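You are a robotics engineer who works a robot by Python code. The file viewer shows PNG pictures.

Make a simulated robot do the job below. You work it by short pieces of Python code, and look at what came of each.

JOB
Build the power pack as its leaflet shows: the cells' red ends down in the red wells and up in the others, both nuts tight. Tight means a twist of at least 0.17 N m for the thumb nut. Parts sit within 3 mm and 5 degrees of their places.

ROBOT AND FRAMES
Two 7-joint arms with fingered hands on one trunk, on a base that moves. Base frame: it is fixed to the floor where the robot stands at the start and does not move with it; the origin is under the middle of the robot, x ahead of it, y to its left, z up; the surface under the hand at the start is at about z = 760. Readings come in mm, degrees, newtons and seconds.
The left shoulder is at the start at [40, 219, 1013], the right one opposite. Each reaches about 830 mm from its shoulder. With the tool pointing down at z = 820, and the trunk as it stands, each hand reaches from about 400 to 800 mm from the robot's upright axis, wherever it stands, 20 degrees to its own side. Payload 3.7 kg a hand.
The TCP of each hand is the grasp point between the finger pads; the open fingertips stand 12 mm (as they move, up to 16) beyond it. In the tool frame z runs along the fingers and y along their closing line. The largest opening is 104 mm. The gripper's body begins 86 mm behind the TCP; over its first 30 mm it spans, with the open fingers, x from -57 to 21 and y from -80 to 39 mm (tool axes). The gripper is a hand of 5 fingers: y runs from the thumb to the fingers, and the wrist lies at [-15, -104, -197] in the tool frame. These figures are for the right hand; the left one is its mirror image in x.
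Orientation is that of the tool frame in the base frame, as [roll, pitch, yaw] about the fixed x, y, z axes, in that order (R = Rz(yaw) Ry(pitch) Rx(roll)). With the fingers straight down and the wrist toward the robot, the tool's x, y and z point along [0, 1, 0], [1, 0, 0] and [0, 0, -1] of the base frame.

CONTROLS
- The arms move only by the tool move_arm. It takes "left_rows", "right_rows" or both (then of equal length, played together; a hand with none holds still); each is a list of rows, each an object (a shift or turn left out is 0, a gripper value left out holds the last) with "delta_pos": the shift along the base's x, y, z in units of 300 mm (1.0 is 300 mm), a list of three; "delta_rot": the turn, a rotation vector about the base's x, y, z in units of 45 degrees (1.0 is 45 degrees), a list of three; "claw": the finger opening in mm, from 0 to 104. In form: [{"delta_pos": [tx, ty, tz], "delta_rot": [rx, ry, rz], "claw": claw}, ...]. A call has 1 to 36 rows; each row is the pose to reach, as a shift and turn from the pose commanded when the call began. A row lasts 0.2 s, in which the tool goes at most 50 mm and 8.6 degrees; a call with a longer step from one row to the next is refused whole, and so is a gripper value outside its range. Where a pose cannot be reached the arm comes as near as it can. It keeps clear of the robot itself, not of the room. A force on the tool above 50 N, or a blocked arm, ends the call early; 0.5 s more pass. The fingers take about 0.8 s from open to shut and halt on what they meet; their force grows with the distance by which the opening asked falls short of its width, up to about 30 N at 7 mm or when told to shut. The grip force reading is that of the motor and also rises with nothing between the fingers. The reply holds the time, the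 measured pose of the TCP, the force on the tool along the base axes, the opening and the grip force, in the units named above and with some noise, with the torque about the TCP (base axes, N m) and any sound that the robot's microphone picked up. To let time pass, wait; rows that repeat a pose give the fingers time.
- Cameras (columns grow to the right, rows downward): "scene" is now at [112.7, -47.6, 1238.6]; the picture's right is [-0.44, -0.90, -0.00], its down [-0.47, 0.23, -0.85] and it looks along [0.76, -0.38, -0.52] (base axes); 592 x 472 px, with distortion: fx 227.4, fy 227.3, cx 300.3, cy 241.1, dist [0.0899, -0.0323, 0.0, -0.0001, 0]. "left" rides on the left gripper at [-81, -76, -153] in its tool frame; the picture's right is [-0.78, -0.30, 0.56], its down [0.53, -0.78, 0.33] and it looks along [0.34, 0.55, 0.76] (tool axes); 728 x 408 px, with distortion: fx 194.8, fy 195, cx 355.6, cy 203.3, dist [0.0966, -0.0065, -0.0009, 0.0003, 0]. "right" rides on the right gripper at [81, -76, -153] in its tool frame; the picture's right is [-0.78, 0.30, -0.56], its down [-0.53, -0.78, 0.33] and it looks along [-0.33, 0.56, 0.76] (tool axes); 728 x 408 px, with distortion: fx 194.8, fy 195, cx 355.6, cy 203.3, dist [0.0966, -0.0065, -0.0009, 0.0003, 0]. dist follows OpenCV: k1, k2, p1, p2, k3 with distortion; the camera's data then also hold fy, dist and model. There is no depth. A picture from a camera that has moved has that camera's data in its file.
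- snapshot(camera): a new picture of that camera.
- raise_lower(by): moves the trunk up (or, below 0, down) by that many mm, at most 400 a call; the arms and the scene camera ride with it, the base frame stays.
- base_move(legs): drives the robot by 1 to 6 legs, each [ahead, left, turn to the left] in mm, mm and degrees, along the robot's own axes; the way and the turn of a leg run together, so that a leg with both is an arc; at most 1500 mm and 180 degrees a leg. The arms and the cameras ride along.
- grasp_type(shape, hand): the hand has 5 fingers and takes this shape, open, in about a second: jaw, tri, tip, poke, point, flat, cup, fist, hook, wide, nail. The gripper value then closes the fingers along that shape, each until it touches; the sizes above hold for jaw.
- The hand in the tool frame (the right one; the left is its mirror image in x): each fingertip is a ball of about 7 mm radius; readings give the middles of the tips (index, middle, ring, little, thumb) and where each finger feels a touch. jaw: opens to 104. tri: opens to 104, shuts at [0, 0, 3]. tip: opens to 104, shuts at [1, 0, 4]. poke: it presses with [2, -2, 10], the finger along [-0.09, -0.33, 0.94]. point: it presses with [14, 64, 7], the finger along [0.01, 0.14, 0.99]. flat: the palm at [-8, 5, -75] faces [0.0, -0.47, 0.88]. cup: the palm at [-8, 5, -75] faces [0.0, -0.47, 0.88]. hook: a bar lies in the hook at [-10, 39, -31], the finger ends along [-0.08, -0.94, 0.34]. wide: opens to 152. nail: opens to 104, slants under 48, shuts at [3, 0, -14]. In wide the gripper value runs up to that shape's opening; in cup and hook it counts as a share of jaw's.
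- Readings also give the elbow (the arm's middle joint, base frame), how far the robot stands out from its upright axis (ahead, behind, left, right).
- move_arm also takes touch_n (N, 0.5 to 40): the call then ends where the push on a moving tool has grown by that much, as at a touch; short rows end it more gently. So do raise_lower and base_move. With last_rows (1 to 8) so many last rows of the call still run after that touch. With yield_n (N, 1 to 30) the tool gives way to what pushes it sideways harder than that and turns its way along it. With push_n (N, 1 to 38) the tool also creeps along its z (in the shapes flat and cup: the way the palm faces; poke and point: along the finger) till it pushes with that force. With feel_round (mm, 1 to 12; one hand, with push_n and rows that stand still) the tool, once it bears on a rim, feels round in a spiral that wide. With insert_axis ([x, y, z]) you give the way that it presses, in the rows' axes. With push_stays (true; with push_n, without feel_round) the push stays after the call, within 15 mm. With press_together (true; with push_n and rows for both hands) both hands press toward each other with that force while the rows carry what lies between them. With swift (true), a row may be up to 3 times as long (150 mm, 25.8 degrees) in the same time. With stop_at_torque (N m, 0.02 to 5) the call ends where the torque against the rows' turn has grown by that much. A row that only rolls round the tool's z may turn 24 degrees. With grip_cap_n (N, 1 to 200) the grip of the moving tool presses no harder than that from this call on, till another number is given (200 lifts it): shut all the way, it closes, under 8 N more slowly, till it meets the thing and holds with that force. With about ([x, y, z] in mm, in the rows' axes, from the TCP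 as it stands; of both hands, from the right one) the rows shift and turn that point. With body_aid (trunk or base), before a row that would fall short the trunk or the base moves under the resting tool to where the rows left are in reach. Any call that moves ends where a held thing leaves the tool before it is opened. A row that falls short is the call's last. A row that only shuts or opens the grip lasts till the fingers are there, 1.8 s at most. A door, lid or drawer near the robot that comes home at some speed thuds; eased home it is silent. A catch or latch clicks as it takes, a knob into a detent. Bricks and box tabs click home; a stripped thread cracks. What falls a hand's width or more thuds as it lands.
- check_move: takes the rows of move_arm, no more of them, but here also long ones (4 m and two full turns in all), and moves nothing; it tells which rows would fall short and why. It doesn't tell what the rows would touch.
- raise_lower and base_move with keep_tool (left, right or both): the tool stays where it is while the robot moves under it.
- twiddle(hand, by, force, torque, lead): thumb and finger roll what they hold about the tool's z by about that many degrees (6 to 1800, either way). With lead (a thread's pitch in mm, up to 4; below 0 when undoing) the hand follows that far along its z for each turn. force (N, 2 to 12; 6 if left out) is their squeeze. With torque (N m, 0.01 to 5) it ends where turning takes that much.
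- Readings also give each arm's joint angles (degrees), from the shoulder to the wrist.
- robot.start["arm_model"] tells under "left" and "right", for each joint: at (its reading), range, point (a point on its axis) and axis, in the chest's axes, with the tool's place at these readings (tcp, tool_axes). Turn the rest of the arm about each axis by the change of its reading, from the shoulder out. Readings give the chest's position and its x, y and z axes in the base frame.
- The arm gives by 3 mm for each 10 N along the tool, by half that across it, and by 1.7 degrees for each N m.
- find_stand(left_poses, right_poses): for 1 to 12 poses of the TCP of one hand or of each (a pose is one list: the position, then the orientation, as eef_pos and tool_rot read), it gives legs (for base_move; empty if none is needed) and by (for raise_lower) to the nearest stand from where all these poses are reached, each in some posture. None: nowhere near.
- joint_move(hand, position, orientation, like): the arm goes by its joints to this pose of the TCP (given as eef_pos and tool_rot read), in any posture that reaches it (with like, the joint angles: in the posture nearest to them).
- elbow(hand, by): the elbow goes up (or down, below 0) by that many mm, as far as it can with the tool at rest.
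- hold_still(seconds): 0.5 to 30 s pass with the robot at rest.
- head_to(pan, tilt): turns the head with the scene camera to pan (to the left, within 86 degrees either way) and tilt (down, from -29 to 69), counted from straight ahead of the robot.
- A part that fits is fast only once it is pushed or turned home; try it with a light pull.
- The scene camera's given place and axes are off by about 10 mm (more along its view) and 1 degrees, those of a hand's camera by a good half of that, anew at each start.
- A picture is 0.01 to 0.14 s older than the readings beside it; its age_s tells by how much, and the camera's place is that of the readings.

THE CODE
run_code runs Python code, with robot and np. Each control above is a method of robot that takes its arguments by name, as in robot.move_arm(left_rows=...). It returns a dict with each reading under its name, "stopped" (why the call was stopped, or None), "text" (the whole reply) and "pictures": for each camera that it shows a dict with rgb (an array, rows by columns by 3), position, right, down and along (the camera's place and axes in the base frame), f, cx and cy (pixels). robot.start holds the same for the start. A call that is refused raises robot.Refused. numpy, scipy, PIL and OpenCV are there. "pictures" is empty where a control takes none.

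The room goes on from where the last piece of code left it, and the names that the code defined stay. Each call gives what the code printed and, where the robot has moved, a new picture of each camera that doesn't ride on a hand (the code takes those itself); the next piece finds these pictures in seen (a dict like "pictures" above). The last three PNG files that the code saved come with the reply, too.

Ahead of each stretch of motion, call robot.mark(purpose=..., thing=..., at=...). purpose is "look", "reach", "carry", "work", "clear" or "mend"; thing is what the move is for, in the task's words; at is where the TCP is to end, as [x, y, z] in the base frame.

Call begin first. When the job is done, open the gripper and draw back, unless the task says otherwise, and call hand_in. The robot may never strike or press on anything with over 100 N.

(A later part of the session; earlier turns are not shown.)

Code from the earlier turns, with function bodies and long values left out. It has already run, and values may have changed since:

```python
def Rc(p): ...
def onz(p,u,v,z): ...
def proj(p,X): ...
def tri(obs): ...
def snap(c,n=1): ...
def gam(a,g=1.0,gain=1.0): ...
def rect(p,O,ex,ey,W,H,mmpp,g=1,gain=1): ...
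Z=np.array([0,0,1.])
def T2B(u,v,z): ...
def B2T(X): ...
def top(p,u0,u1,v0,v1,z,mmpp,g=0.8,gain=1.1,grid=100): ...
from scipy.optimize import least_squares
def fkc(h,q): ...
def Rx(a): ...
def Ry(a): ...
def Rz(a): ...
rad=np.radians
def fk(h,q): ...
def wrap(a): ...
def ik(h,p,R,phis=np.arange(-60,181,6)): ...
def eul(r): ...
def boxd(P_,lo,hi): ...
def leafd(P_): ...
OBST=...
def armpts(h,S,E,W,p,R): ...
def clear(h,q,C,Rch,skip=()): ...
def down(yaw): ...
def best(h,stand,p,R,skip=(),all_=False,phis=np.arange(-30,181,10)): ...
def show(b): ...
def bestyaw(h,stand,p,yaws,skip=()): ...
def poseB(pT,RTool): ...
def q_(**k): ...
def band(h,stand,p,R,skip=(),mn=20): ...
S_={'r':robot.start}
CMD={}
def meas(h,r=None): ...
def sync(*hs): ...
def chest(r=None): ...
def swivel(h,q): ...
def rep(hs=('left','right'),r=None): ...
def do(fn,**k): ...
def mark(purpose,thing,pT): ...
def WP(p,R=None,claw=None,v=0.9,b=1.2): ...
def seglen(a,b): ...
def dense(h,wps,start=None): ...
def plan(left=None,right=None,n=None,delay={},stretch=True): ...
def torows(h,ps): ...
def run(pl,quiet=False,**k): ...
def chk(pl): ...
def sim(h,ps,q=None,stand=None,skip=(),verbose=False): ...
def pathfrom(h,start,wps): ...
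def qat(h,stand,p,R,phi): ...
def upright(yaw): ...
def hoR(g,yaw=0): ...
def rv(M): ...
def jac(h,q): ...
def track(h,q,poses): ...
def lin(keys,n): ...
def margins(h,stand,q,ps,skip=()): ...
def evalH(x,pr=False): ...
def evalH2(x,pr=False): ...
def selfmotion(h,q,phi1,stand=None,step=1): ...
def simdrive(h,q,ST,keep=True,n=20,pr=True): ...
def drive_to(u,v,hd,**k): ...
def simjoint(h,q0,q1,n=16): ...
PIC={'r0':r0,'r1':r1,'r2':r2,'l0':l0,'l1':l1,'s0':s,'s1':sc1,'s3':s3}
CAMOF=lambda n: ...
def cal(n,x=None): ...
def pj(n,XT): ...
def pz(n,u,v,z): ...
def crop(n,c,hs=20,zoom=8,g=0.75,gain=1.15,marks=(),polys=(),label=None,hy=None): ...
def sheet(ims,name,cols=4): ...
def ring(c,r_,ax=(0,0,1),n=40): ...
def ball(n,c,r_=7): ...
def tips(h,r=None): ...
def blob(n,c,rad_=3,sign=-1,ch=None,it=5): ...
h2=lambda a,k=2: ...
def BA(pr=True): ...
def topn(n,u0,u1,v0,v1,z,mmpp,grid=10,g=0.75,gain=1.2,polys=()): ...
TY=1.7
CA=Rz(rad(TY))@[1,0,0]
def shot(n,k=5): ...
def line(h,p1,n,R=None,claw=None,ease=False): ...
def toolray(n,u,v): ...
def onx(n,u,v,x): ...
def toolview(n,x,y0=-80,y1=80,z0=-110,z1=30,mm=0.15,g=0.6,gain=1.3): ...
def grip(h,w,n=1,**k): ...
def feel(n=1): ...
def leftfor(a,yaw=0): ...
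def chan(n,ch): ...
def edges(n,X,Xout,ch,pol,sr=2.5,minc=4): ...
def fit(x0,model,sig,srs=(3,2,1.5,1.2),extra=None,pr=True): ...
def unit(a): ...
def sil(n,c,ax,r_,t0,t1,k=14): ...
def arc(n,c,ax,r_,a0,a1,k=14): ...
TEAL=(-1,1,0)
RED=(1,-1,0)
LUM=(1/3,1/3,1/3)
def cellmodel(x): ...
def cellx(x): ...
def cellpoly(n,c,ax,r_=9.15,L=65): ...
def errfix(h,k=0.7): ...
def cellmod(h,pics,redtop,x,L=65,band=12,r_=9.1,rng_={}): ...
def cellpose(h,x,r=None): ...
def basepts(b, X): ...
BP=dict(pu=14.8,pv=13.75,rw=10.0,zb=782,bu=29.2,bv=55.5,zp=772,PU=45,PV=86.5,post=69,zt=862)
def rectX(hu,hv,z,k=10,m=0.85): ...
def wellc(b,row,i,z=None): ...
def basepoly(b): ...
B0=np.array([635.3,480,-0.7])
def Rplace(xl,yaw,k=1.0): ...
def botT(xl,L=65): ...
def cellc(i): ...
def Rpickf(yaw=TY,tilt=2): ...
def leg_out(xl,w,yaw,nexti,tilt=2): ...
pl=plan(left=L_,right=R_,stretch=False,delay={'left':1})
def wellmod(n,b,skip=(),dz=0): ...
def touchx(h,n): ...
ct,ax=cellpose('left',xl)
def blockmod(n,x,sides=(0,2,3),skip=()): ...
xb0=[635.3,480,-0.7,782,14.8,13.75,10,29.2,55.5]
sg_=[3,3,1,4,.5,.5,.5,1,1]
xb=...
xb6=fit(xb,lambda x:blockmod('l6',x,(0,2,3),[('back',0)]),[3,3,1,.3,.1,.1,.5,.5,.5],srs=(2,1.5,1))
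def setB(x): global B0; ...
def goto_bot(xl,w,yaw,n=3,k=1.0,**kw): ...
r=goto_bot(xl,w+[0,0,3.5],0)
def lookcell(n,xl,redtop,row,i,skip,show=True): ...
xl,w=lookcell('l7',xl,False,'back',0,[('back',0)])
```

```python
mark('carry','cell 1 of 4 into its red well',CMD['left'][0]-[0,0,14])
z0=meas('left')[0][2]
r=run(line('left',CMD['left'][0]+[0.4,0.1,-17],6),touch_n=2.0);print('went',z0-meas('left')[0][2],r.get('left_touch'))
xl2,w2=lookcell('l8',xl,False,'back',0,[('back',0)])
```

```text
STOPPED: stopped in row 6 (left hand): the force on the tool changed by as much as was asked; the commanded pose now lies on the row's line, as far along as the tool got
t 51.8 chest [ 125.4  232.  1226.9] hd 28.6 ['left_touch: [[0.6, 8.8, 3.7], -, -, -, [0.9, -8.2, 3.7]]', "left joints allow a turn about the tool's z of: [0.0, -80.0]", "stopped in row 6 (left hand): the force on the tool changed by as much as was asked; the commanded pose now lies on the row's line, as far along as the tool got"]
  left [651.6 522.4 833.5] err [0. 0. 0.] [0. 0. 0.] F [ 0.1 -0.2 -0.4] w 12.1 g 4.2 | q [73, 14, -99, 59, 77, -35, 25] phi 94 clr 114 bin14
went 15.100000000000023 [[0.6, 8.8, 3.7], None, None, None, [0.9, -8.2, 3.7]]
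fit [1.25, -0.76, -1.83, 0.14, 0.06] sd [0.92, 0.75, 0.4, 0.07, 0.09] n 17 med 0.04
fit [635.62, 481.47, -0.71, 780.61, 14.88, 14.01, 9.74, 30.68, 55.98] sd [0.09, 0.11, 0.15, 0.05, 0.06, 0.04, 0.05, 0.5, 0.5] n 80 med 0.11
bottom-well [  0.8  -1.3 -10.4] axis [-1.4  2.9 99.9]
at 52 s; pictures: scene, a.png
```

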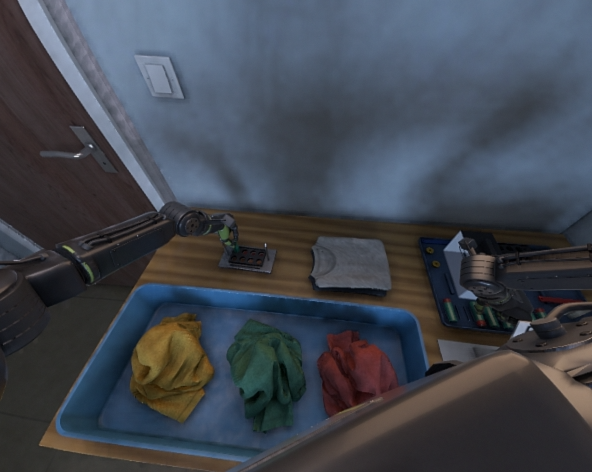

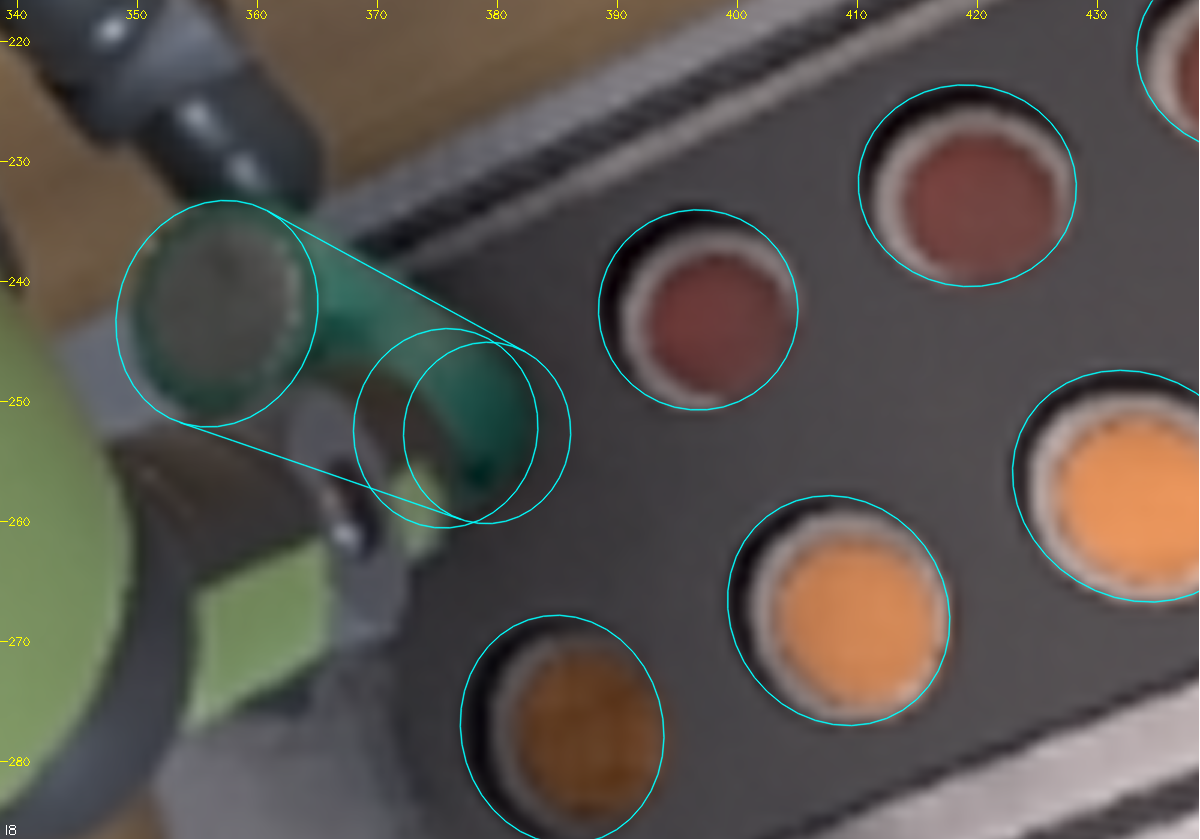

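```python
def fitlying(n,i,t0=-12,t1=14):
    c0=cellc(i)
    def m(x):
        c=np.array([c0[0],x[0],773.]);ax=Rz(rad(x[1]))@[1,0,0];return [(n,X,Xo,TEAL,1,10) for X,Xo in sil(n,c,ax,9.1,t0,t1)]
    x=fit([c0[1]-0.5,TY],m,[3,1.5],srs=(3.5,2,1.2));return np.array([c0[0],x[0],772.5]),x[1]
def pickcell(c,yaw,tilt=2,left=None,back=10):
    Rq=Rpickf(yaw,tilt);ax=Rz(rad(yaw))@[1,0,0];side=Rz(rad(yaw))@[0,1,0]
    g=c-ax*back+side*17.8+[0,0,-1.0]-Rq@[0,-17.5,3.3]
    e=(meas('right')[0]-CMD['right'][0])*[0.6,0.6,0];g=g-e
    wp=[WP(g+[0,0,15],Rq,19.5,v=0.35,b=0.2),WP(g,Rq,v=0.12)]
    pl=plan(right=wp,left=left,stretch=False);run(pl)
    print(tips('right')[[0,1,4]],S_['r'].get('right_touch'))
    r=grip('right',0,grip_cap_n=5);print(tips('right')[[0,1,4]])
    return r
c,yw=fitlying('r14',3,-12,20);print(c,yw)
mark('clear','cell 1 in its well',CMD['left'][0]+[0,0,60])
r=grip('left',24)
mark('reach','cell 2 of 4, red end down',c)
pickcell(c,yw,left=[WP(CMD['left'][0]+[0,0,60],v=0.4)])
shot('r15');shot('l9')
sheet([crop('r15',(350,245),50,7,hy=45),crop('l9',(410,250),50,7,hy=45)],'a.png',2)
```

```text
fit [-202.89, 1.61] sd [0.19, 0.85] n 28 med 0.09
[ 545.  -202.9  772.5] 1.6074471408593374
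t 53.3 chest [ 125.4  232.  1226.9] hd 28.6 ['left_mean force: [-0.26, -0.22, 0.07]', 'right_mean force: [0.07, -0.1, 0.0]', "left joints allow a turn about the tool's z of: [0.0, -80.0]"]
  left [652.9 521.8 833. ] err [ 1.3 -0.6 -0.5] [0. 0. 0.] F [-0.4  0.1  0.3] w 21.5 g 0.0 | q [73, 14, -99, 58, 77, -35, 25] phi 94 clr 114 bin14
t 54.6 chest [ 125.2  232.2 1227. ] hd 28.6 ['right_touch: [-, [-8.4, 26.8, 5.9], -, -, [3.3, -22.8, 8.7]]', "left joints allow a turn about the tool's z of: [50.0, -90.0]", "right joints allow a turn about the tool's z of: [30.0, -110.0]"]
  left [653.  523.4 895.7] err [1.4 1.  2.2] [-0.  0.  0.] F [-0.1 -0.5 -0.1] w 21.5 g 0.2 | q [78, 17, -97, 66, 77, -41, 28] phi 93 clr 149 bin14
  right [ 534.2 -202.3  780.6] err [-1.5 -0.9  3.7] [ 0.2 -0.1  0.4] F [ 0.2 -0.8  0.5] w 19.1 g 0.1 | q [14, 90, -73, 108, 42, -77, 161] phi 135 clr 27 leaf9
[[ 543.4 -219.6  778.4]
 [ 526.2 -220.8  778.2]
 [ 533.3 -184.5  775.1]] [None, [-8.4, 26.8, 5.9], None, None, [3.3, -22.8, 8.7]]
t 55.7 chest [ 125.4  232.1 1226.9] hd 28.6 ['left_mean force: [-0.07, -0.14, 0.05]', 'right_mean force: [0.05, 0.25, 0.74]', 'right_touch: [[9.2, 8.3, 5.1], [-8.2, 7.9, 4.9], -, -, [0.3, -9.0, 6.3]]', "right joints allow a turn about the tool's z of: [30.0, -110.0]"]
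  right [ 534.8 -203.1  779.3] err [-0.9 -1.7  2.4] [ 0.2 -0.3  0.3] F [ 0.1 -0.6 -0.5] w 12.4 g 5.0 | q [14, 89, -73, 108, 42, -77, 161] phi 135 clr 26 leaf9
[[ 544.1 -216.   776.9]
 [ 526.5 -217.   776.9]
 [ 534.3 -189.1  774. ]]
at 56 s; pictures: scene, a.png
```

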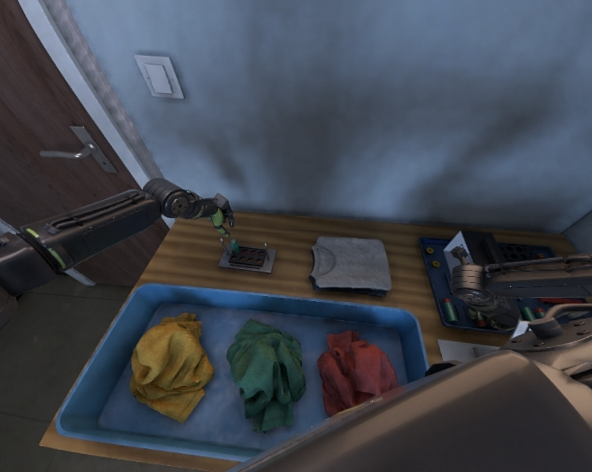

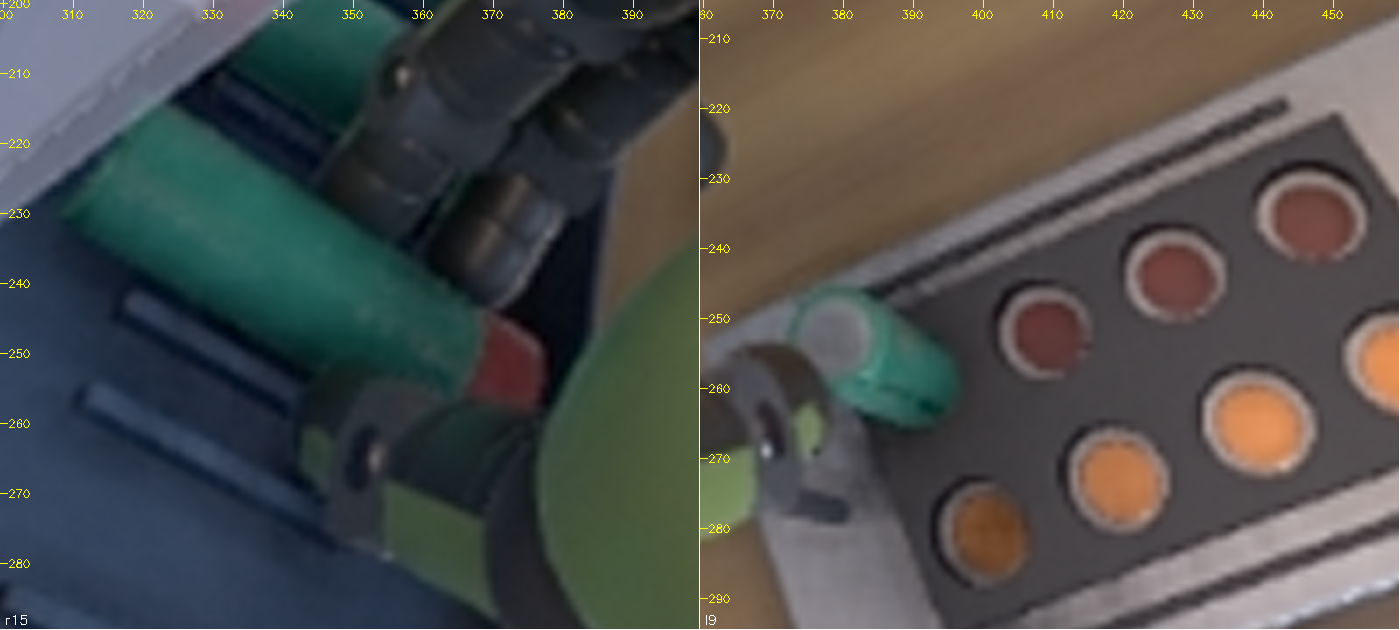

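```python
H=np.array([660,120,1005.]);RH=hoR(40,0)
def leg_in(lyaw=0):
    p0=CMD['right'][0];a=RH[:,0];pL=CMD['left'][0]
    right=[WP(p0+[-2,0,22],v=0.2,b=0.2),WP(p0+[3,15,150],v=0.7),WP((655,min(-30,p0[1]+170),975),Rz(rad(-45))@Rx(rad(10))@down(0),v=0.8),WP(H,RH,v=0.8)]
    left=[WP(pL+[0,-10,70]),WP(H+a*68+RH[:,2]*7,leftfor(a,lyaw),27)]
    pl=plan(right=right,left=left);sim('right',pl['right']);sim('left',pl['left']);return pl
NP={'r':20,'l':20,'s':20}
def nshot(c,k=4):
    NP[c]+=1;n=c+str(NP[c]);shot(n,k);return n
def fit_in_right(redtop,x0=(42.5,-2,6,0,0)):
    nr,nl=nshot('r'),nshot('l')
    def m(x):
        p,R=meas('right');ax=R@unit([1,x[3],x[4]]);c=p+R@x[:3];out=[]
        for n,t0 in ((nr,-27),(nl,-24)):
            out+=[(n,X,Xo,TEAL,1,12) for X,Xo in sil(n,c,ax,9.1,t0,-12 if redtop else -2)]
            if redtop:
                out+=[(n,X,Xo,RED,1,12) for X,Xo in sil(n,c,ax,9.1,-9,-2,5)]
                out.append((n,*arc(n,c,ax,8.8,110,250),RED,1,8))
                X,Xo=arc(n,c-ax*10.4,ax,9.1,-55,55);out.append((n,X,X-ax,RED,1,20))
            else: out.append((n,*arc(n,c,ax,8.8,100,260),TEAL,1,8))
        if not redtop:
            out.append((nr,*arc(nr,c,ax,7.2,-60,60),TEAL,-1,8))
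            X,Xo=arc(nr,c-ax*54.4,ax,9.1,-30,30,6);out.append((nr,X,X-ax,TEAL,1,20))
        return out
    x=fit(x0,m,[4,3,4,.1,.1],srs=(5,3,1.5,1.2),extra=lambda x:(x[1:3]-x[3:5]*x[0]-[-1,7])/[1.5,2.5])
    ct,ax=cellpose('right',x)
    sheet([crop(n,pj(n,ct-ax*20)[0],45,8,hy=35,polys=cellpoly(n,ct,ax)) for n in(nr,nl)],'a.png',2)
    return x
pl=leg_in()
mark('carry','cell 2 of 4, red end down',H)
r=run(pl)
if not r['stopped']: xc=fit_in_right(False)
```

```text
sim right 21 rows: clr 28 cover15 @0 lim 11@14 err 0.1 dq 7 end [30, 104, -56, 127, 35, -17, 112] phi 114
 sim left 21 rows: clr 150 bin14 @0 lim 17@20 err 0.1 dq 3 end [77, -6, -86, 72, 70, -32, 70] phi 78
t 61.0 chest [ 125.1  231.2 1225.6] hd 28.6 ['right_touch: [[9.0, 8.2, 5.0], [-9.0, 8.0, 4.3], -, -, [1.0, -8.4, 5.0]]', "left joints allow a turn about the tool's z of: [10.0, -60.0]", "right joints allow a turn about the tool's z of: [120.0, -360.0]"]
  left [ 660.2  175.9 1043.5] err [ 0.2 -0.7  0.2] [-0.2  0.2 -0. ] F [-0.5 -0.3  0.4] w 22.9 g 0.0 | q [77, -6, -86, 72, 71, -32, 69] phi 78 clr 195 wall15
  right [ 657.6  118.4 1006.4] err [-2.4 -1.6  1.4] [0.6 0.  0.1] F [-0.  -0.2 -0.1] w 11.7 g 5.0 | q [31, 104, -57, 127, 35, -17, 112] phi 114 clr 93 shelf5
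fit [44.21, -0.32, 7.86, 0.02, 0.03] sd [0.24, 0.39, 0.69, 0.01, 0.02] n 78 med 0.2
at 61 s; pictures: scene, a.png
```

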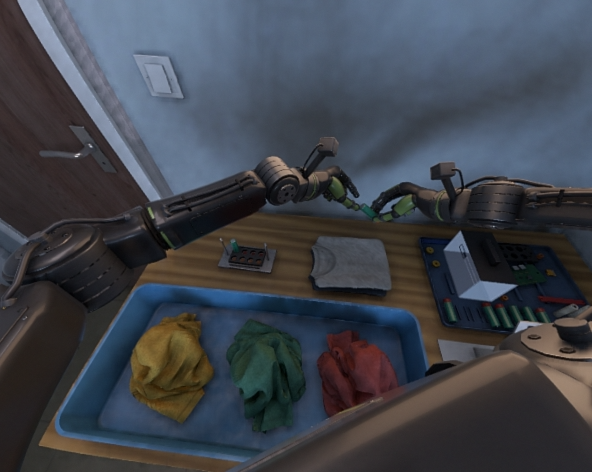

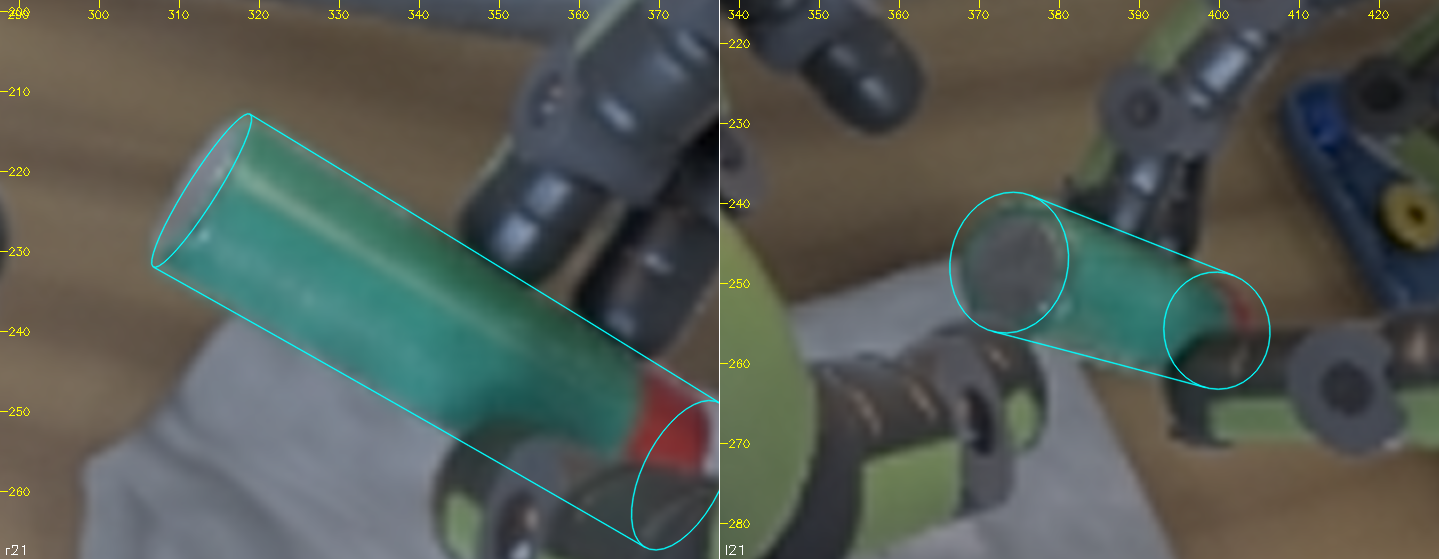

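```python
def fit_in_right(redtop,x0=(43,-1.5,7,0,0),pics=None):
    nr,nl=pics or (nshot('r'),nshot('l'))
    def m(x):
        p,R=meas('right');ax=R@unit([1,x[3],x[4]]);out=[]
        for n,t0,c in ((nr,-27,p+R@x[:3]),(nl,-24,p+R@x[:3]+x[5:8])):
            out+=[(n,X,Xo,TEAL,1,12) for X,Xo in sil(n,c,ax,9.1,t0,-12 if redtop else -2)]
            if redtop:
                out+=[(n,X,Xo,RED,1,12) for X,Xo in sil(n,c,ax,9.1,-9,-2,5)]
                out.append((n,*arc(n,c,ax,8.8,110,250),RED,1,8))
                X,Xo=arc(n,c-ax*10.4,ax,9.1,-55,55);out.append((n,X,X-ax,RED,1,20))
            else:
                out.append((n,*arc(n,c,ax,8.8,100,260),TEAL,1,8));out.append((n,*arc(n,c,ax,7.2,-60,60),TEAL,-1,8))
        if not redtop:
            c=p+R@x[:3];X,Xo=arc(nr,c-ax*54.4,ax,9.1,-30,30,6);out.append((nr,X,X-ax,TEAL,1,20))
        return out
    x=fit(list(x0)+[0,0,0],m,[4,3,4,.1,.1,.8,.8,.8],srs=(5,3,1.5,1.2),extra=lambda x:(x[1:3]-x[3:5]*x[0]-[-1,7])/[1.5,2.5])
    ct,ax=cellpose('right',x)
    sheet([crop(nr,pj(nr,ct-ax*20)[0],45,8,hy=35,polys=cellpoly(nr,ct,ax)),crop(nl,pj(nl,ct-ax*20)[0],45,8,hy=35,polys=cellpoly(nl,ct+x[5:8],ax))],'a.png',2)
    return x
def handover(xc,redtop,depth=4.0,lyaw=0,cap=7):
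    ct,ax=cellpose('right',xc);ct=ct+xc[5:8];RL=leftfor(ax,lyaw);gl=ct-RL@[-0.6,0,-depth]
    run(line('left',gl+errfix('left',1.0),3,RL,ease=True),quiet=True)
    n=nshot('l',3);p,R=meas('left');a=R.T@ax
    x=fit([-0.6,0,-depth,-a[0],-a[1]],lambda x:[m for m in cellmod('left',[n],redtop,x,rng_={'l':(-26,-14)})[:3 if not redtop else 4]],[2,2,0.5,.02,.02],srs=(3,2,1.2))
    if abs(x[0]+0.6)>1.3:
        print('recentre');run(line('left',CMD['left'][0]+R@[x[0]+0.6,0,0],1),quiet=True)
    r=grip('left',0,grip_cap_n=cap);t=r.get('left_touch')
    if not t or t[0] is None or t[4] is None or r['left_width']<9: print('NO HOLD');return None
    r=grip('right',26)
    nr,nl=nshot('r'),nshot('l')
    def m(x):
        o=cellmod('left',[nl],redtop,x[:5]);y=x[:5].copy();y[:3]+=x[5:8];return o+cellmod('left',[nr],redtop,y)
    x=fit([0.5,-0.7,-depth,0.04,0.02,0,0,0],m,[1.5,1,2,.1,.1,.8,.8,.8],srs=(4,2.5,1.5,1.2))
    ct,ax=cellpose('left',x)
    sheet([crop(n,pj(n,ct-ax*25)[0],45,8,hy=35,polys=cellpoly(n,ct,ax)) for n in(nr,nl)],'b.png',2)
    return x[:5]
xc=fit_in_right(False,pics=('r21','l21'))
mark('reach','top of cell 2',cellpose('right',xc)[0])
xl=handover(xc,False,4.5)
```

```text
fit [43.91, 0.78, 10.2, 0.0, -0.01, -0.77, -3.51, -0.1] sd [0.4, 0.58, 1.25, 0.01, 0.02, 0.42, 1.22, 0.8] n 98 med 0.07
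fit [-0.92, -2.09, -4.45, -0.0, 0.0] sd [0.48, 0.49, 0.5, 0.02, 0.02] n 24 med 0.03
t 63.1 chest [ 125.4  231.3 1228.2] hd 28.6 ['left_mean force: [0.28, 0.04, 0.03]', 'left_touch: [[-0.5, 8.7, 4.1], -, -, -, [-1.0, -10.4, 2.9]]', 'right_mean force: [-0.04, 0.3, -0.18]', 'right_touch: [[9.2, 8.3, 5.4], [-8.1, 6.6, 5.3], -, -, [0.6, -9.0, 5.3]]', "left joints allow a turn about the tool's z of: [10.0, -50.0]"]
  left [ 659.9  152.9 1022.7] err [ 2.7  0.3 -0.9] [ 0.2  0.3 -0.1] F [ 0.4 -0.7 -0.4] w 11.6 g 7.4 | q [76, -9, -88, 70, 67, -31, 72] phi 79 clr 197 wall15
t 64.4 chest [ 125.4  231.3 1228.2] hd 28.6 ['left_mean force: [0.24, -0.15, -0.1]', 'left_touch: [[-0.4, 9.2, 4.4], -, -, -, [-2.2, -9.3, 3.6]]', 'right_mean force: [-0.1, 0.17, -0.11]', "right joints allow a turn about the tool's z of: [120.0, -360.0]"]
  right [ 657.6  118.4 1006.5] err [-2.4 -1.6  1.5] [0.6 0.  0.1] F [ 0.9  0.6 -0.7] w 25.0 g 0.1 | q [31, 104, -58, 127, 35, -17, 113] phi 114 clr 93 shelf5
fit [-0.95, -0.61, -2.84, 0.01, -0.03, 8.74, 4.01, 0.41] sd [0.68, 0.64, 1.02, 0.01, 0.01, 0.69, 0.5, 0.97] n 108 med 0.14
at 64 s; pictures: scene, a.png, b.png
```

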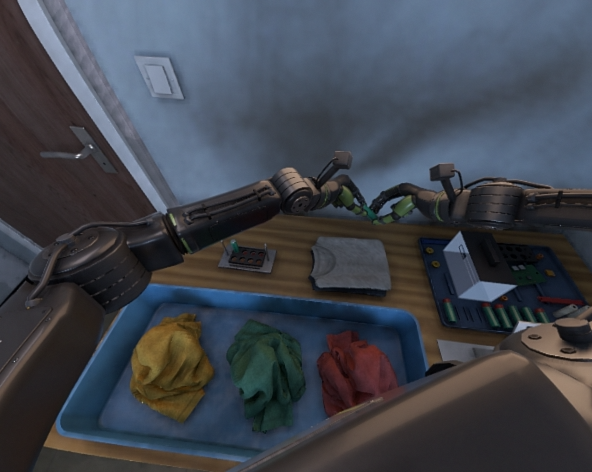

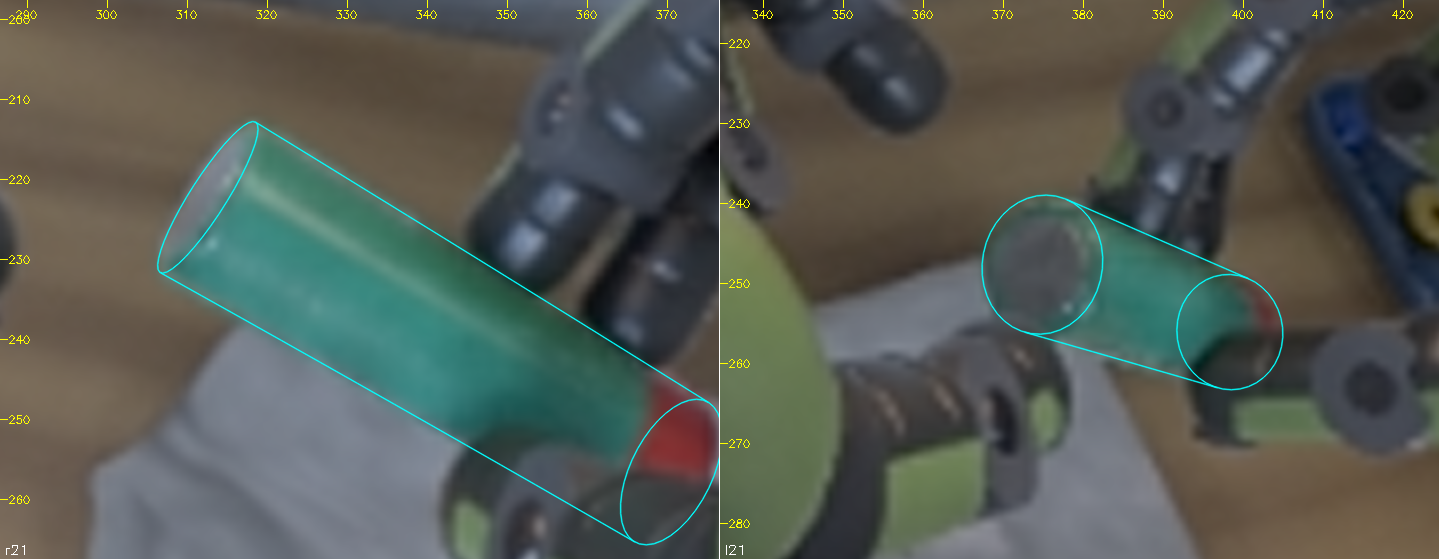

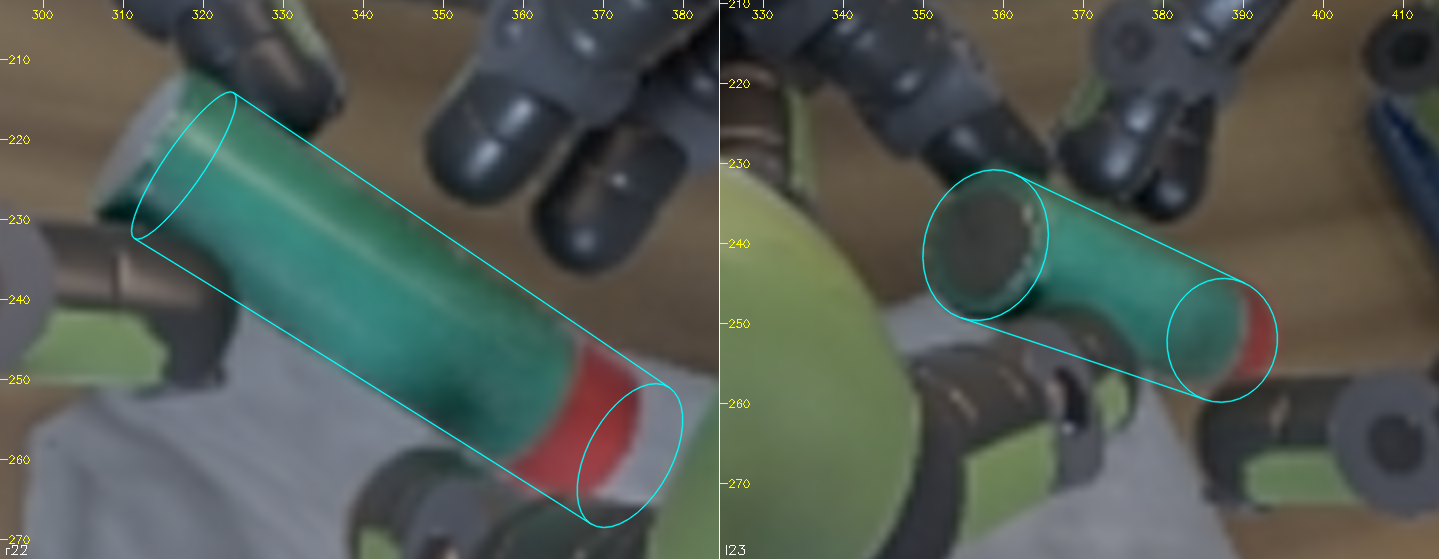

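```python
def fit(x0,model,sig,srs=(3,2,1.5,1.2),extra=None,pr=True):
    x0=np.array(x0,float);x=x0.copy()
    for sr in srs:
        E=[edges(n,X,Xo,ch,pol,sr,mc) for n,X,Xo,ch,pol,mc in model(x)]
        def res(y):
            e_=np.concatenate([((pj(m[0],m[1])-e[0])*e[1]).sum(1)*e[2] for m,e in zip(model(y),E)])/0.5
            c=max(1,sr/1.5);e_=np.sign(e_)*c*np.sqrt(np.log1p((e_/c)**2))
            return np.concatenate([e_,(y-x0)/np.array(sig)]+([np.atleast_1d(extra(y))] if extra else []))
        o=least_squares(res,x,x_scale=np.array(sig));x=o.x
    sd=np.sqrt(np.diag(np.linalg.inv(o.jac.T@o.jac)));r_=res(x)[:sum(len(e[2]) for e in E)];ww=np.concatenate([e[2] for e in E])>0
    if pr: print('fit',np.round(x,2).tolist(),'sd',np.round(sd,2).tolist(),'n %d/%d'%(ww.sum(),len(ww)),'med',np.round(np.median(np.abs(r_[ww]))*.5,2))
    return x
cellmod.__defaults__=(64.7,10.4,9.1,{})
def fit_in_left(nr,nl,redtop,depth):
    def m(x):
        o=cellmod('left',[nl],redtop,x[:5]);y=x[:5].copy();y[:3]+=x[5:8];return o+cellmod('left',[nr],redtop,y)
    x=fit([0,-0.7,-depth,0.02,0.0,0,0,0],m,[1.5,1,3,.1,.1,1,1,1],srs=(6,4,2.5,1.5,1.2))
    ct,ax=cellpose('left',x);R=meas('left')[1]
    sheet([crop(n,pj(n,ct-ax*25)[0],45,8,hy=35,polys=cellpoly(n,c,ax)) for n,c in((nr,ct+R@x[5:8]),(nl,ct))],'b.png',2)
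    return x[:5]
xl=fit_in_left('r22','l23',False,4.5)
```

```text
fit [-1.99, -1.51, -5.48, 0.02, -0.03, 1.82, 1.03, -2.29] sd [0.6, 0.57, 0.85, 0.01, 0.01, 0.55, 0.39, 0.75] n 110/140 med 0.13
at 64 s; pictures: b.png
```

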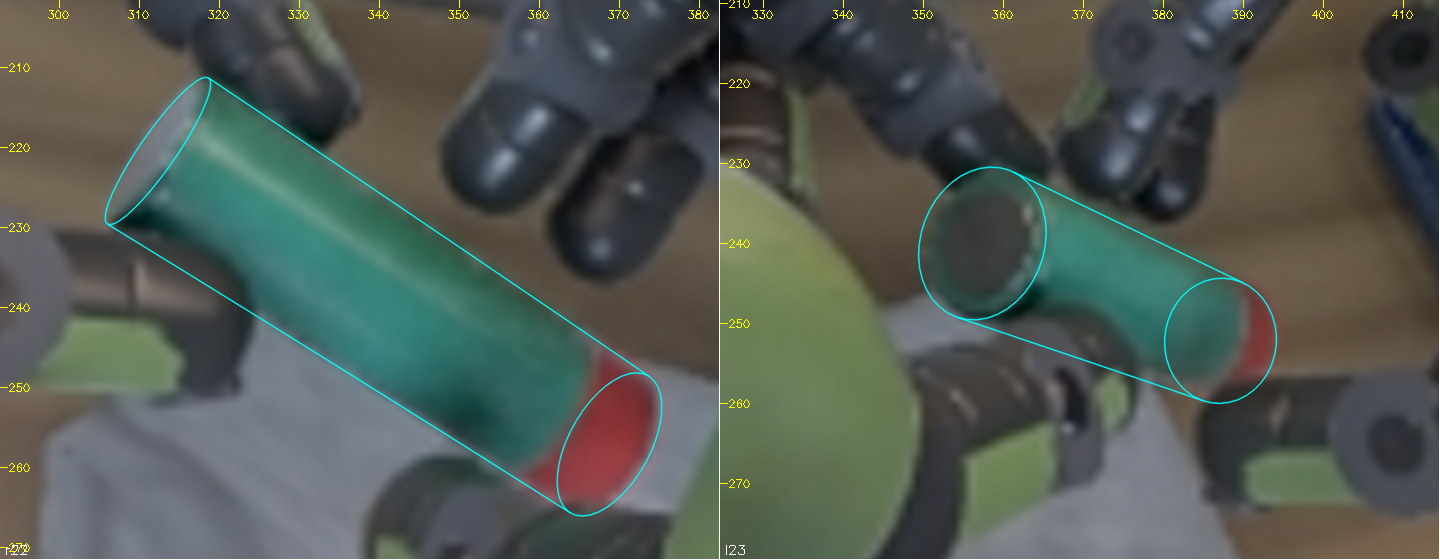

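```python
OBST['handle']=([638,-225,700],[725,-204,892])
xl[:3]=[-1.5,-1.3,-4.8]
def out_and_look(xl,row,i,yaw,nexti,redtop,skip,tilt=1,label=''):
    w=wellc(B0,row,i);L_,R_=leg_out(xl,w,yaw,nexti,tilt)
    pl=plan(left=L_,right=R_,stretch=False,delay={'left':1})
    for h in pl: sim(h,pl[h])
    mark('carry',label,pl['left'][-1][0])
    r=run(pl)
    if r['stopped']: return xl,w
    NP['l']+=1
    return lookcell('l%d'%NP['l'],xl,redtop,row,i,skip)
Rq=Rpickf(tilt=1);pq=cellc(6)-CA*10+[0,0,5]
L_,R_=leg_out(xl,wellc(B0,'back',1),0,6,1);sim('right',plan(right=R_+[WP(pq,Rq)])['right'],verbose=3)
```

```text
0 [ 660.   111.9 1014.2] [ 29 106 -55 127  38 -16 111] phi 115 89 shelf5 err 0.0
    3 [ 660.    17.8 1009.2] [ 30 117 -59 129  41 -24 116] phi 123 81 shelf5 err 0.0
    6 [660.  -82.1 986.5] [ 27 119 -61 126  44 -40 120] phi 128 86 shelf5 err 0.0
    9 [ 630.2 -172.6  963.6] [ 24 120 -64 123  46 -54 129] phi 133 89 shelf5 err 0.0
    12 [ 570.4 -252.   940.7] [ 22 120 -72 120  51 -62 140] phi 141 84 leaf14 err 0.0
    15 [ 539.1 -298.8  854.8] [ 19 107 -81 107  48 -62 151] phi 148 54 leaf11 err 0.0
    18 [ 538.  -303.   777.5] [ 17  94 -84  96  43 -59 156] phi 151 5 handle16 err 0.0
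 sim right 19 rows: clr 5 handle16 @18 lim 15@3 err 0.0 dq 6 end [17, 94, -84, 96, 43, -59, 156] phi 151
at 64 s; pictures: none, as the robot has not moved
```

```python
xl,w=out_and_look(xl,'back',1,0,6,False,[('back',0),('back',1),('front',0)],label='cell 2 of 4 to its red well')
nr=nshot('r');c,yw=fitlying(nr,6,-8,22)
sheet([topn(nr,490,610,-390,-220,773,0.15,10)],'c.png',1)
```

```text
sim left 18 rows: clr 118 bin14 @14 lim 14@0 err 0.0 dq 4 end [78, 13, -106, 69, 55, -37, 50] phi 100
 sim right 18 rows: clr 35 cover15 @17 lim 15@3 err 0.0 dq 6 end [18, 100, -83, 102, 45, -60, 154] phi 150
t 69.1 chest [ 125.1  232.  1228.5] hd 28.6 ['left_touch: [[0.6, 9.5, 3.4], -, -, -, [-1.3, -9.7, 3.0]]', "left joints allow a turn about the tool's z of: [10.0, -90.0]", "right joints allow a turn about the tool's z of: [70.0, -80.0]"]
  left [653.7 498.2 855.4] err [1.5 0.5 0.6] [-0.  -0.1  0. ] F [-0.7 -0.8  0. ] w 11.3 g 7.0 | q [78, 13, -106, 69, 55, -38, 49] phi 99 clr 119 bin14
  right [ 536.3 -305.   815.5] err [-1.7 -1.9  1. ] [ 0.2 -0.2  0.5] F [-0.4  0.1  0.1] w 23.1 g 0.0 | q [18, 101, -84, 102, 44, -59, 154] phi 151 clr 36 leaf10
fit [-0.74, -1.49, -4.95, 0.01, -0.02] sd [0.34, 0.4, 0.36, 0.01, 0.01] n 52/70 med 0.14
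fit [635.54, 481.92, -0.71, 780.61, 14.87, 14.01, 9.71, 30.68, 55.98] sd [0.17, 0.17, 0.22, 0.05, 0.05, 0.04, 0.06, 0.5, 0.5] n 56/64 med 0.1
bottom-well [ 1.8  1.  14.7] axis [ -0.5   1.1 100. ]
fit [-303.66, 1.86] sd [0.27, 1.12] n 23/28 med 0.09
at 69 s; pictures: scene, a.png, c.png
```

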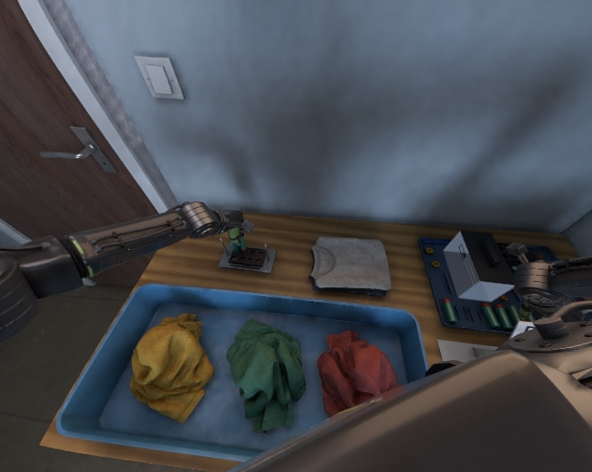

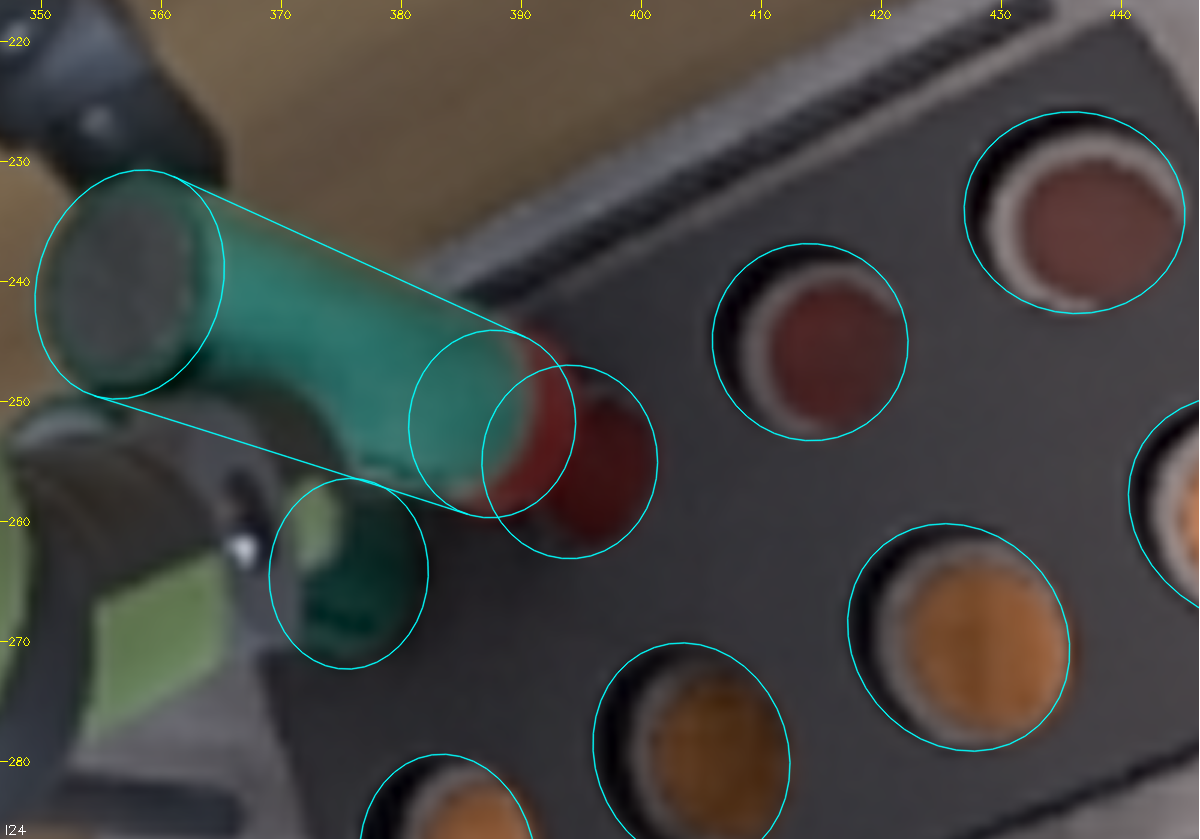

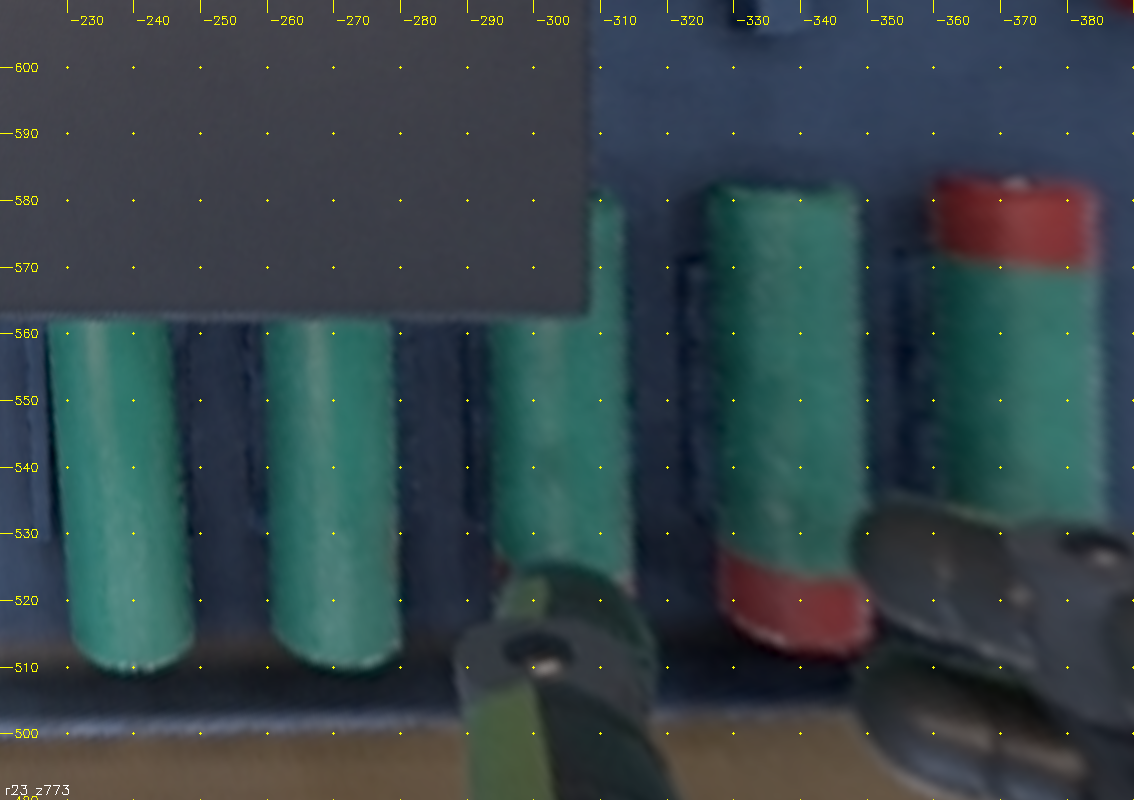

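```python
def insert(xl,w,row,i,yaw,redtop,skip,depth=12.5):
    goto_bot(xl,w+[0,0,3.5],yaw,quiet=True)
    NP['l']+=1;xl,w=lookcell('l%d'%NP['l'],xl,redtop,row,i,skip)
    ct,ax=cellpose('left',xl);d=w-(ct-ax*65);p0=CMD['left'][0];R=CMD['left'][1];z0=meas('left')[0][2]
    zs=np.linspace(0,d[2]-depth,7)[1:]
    ps=[(p0+[d[0],d[1],z if k else z*0.4],R,None) for k,z in enumerate(zs)]
    r=run({'left':ps},touch_n=2.0);dep=z0-meas('left')[0][2]+d[2];print('depth in well %.1f'%dep,r.get('left_touch'))
    return xl,dep
mark('carry','cell 2 of 4 into its red well',CMD['left'][0]-[0,0,25])
xl,dep=insert(xl,w,'back',1,0,False,[('back',0),('back',1),('front',0)])
n=nshot('l');sheet([crop(n,(385,252),50,12,hy=35)],'b.png',1)
```

```text
fit [0.19, -1.43, -5.28, 0.01, -0.02] sd [0.34, 0.4, 0.36, 0.01, 0.01] n 58/70 med 0.13
fit [635.81, 482.45, -0.68, 780.61, 14.88, 14.02, 9.73, 30.68, 55.98] sd [0.18, 0.18, 0.22, 0.05, 0.05, 0.04, 0.07, 0.5, 0.5] n 52/64 med 0.12
bottom-well [ 0.1 -2.1  3.3] axis [ -0.5   0.1 100. ]
STOPPED: stopped in row 4 (left hand): the force on the tool changed by as much as was asked; the commanded pose now lies on the row's line, as far along as the tool got
t 71.3 chest [ 125.1  232.1 1228.5] hd 28.6 ['left_touch: [[0.2, 8.0, 4.5], -, -, -, [-0.8, -9.1, 2.7]]', "left joints allow a turn about the tool's z of: [10.0, -80.0]", "stopped in row 4 (left hand): the force on the tool changed by as much as was asked; the commanded pose now lies on the row's line, as far along as the tool got"]
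  left [651.3 497.  839.2] err [0. 0. 0.] [0. 0. 0.] F [-0.7  0.1  0.4] w 11.5 g 6.8 | q [76, 13, -106, 68, 53, -37, 50] phi 98 clr 109 bin14
depth in well 1.2 [[0.2, 8.0, 4.5], None, None, None, [-0.8, -9.1, 2.7]]
at 71 s; pictures: scene, a.png, b.png
```

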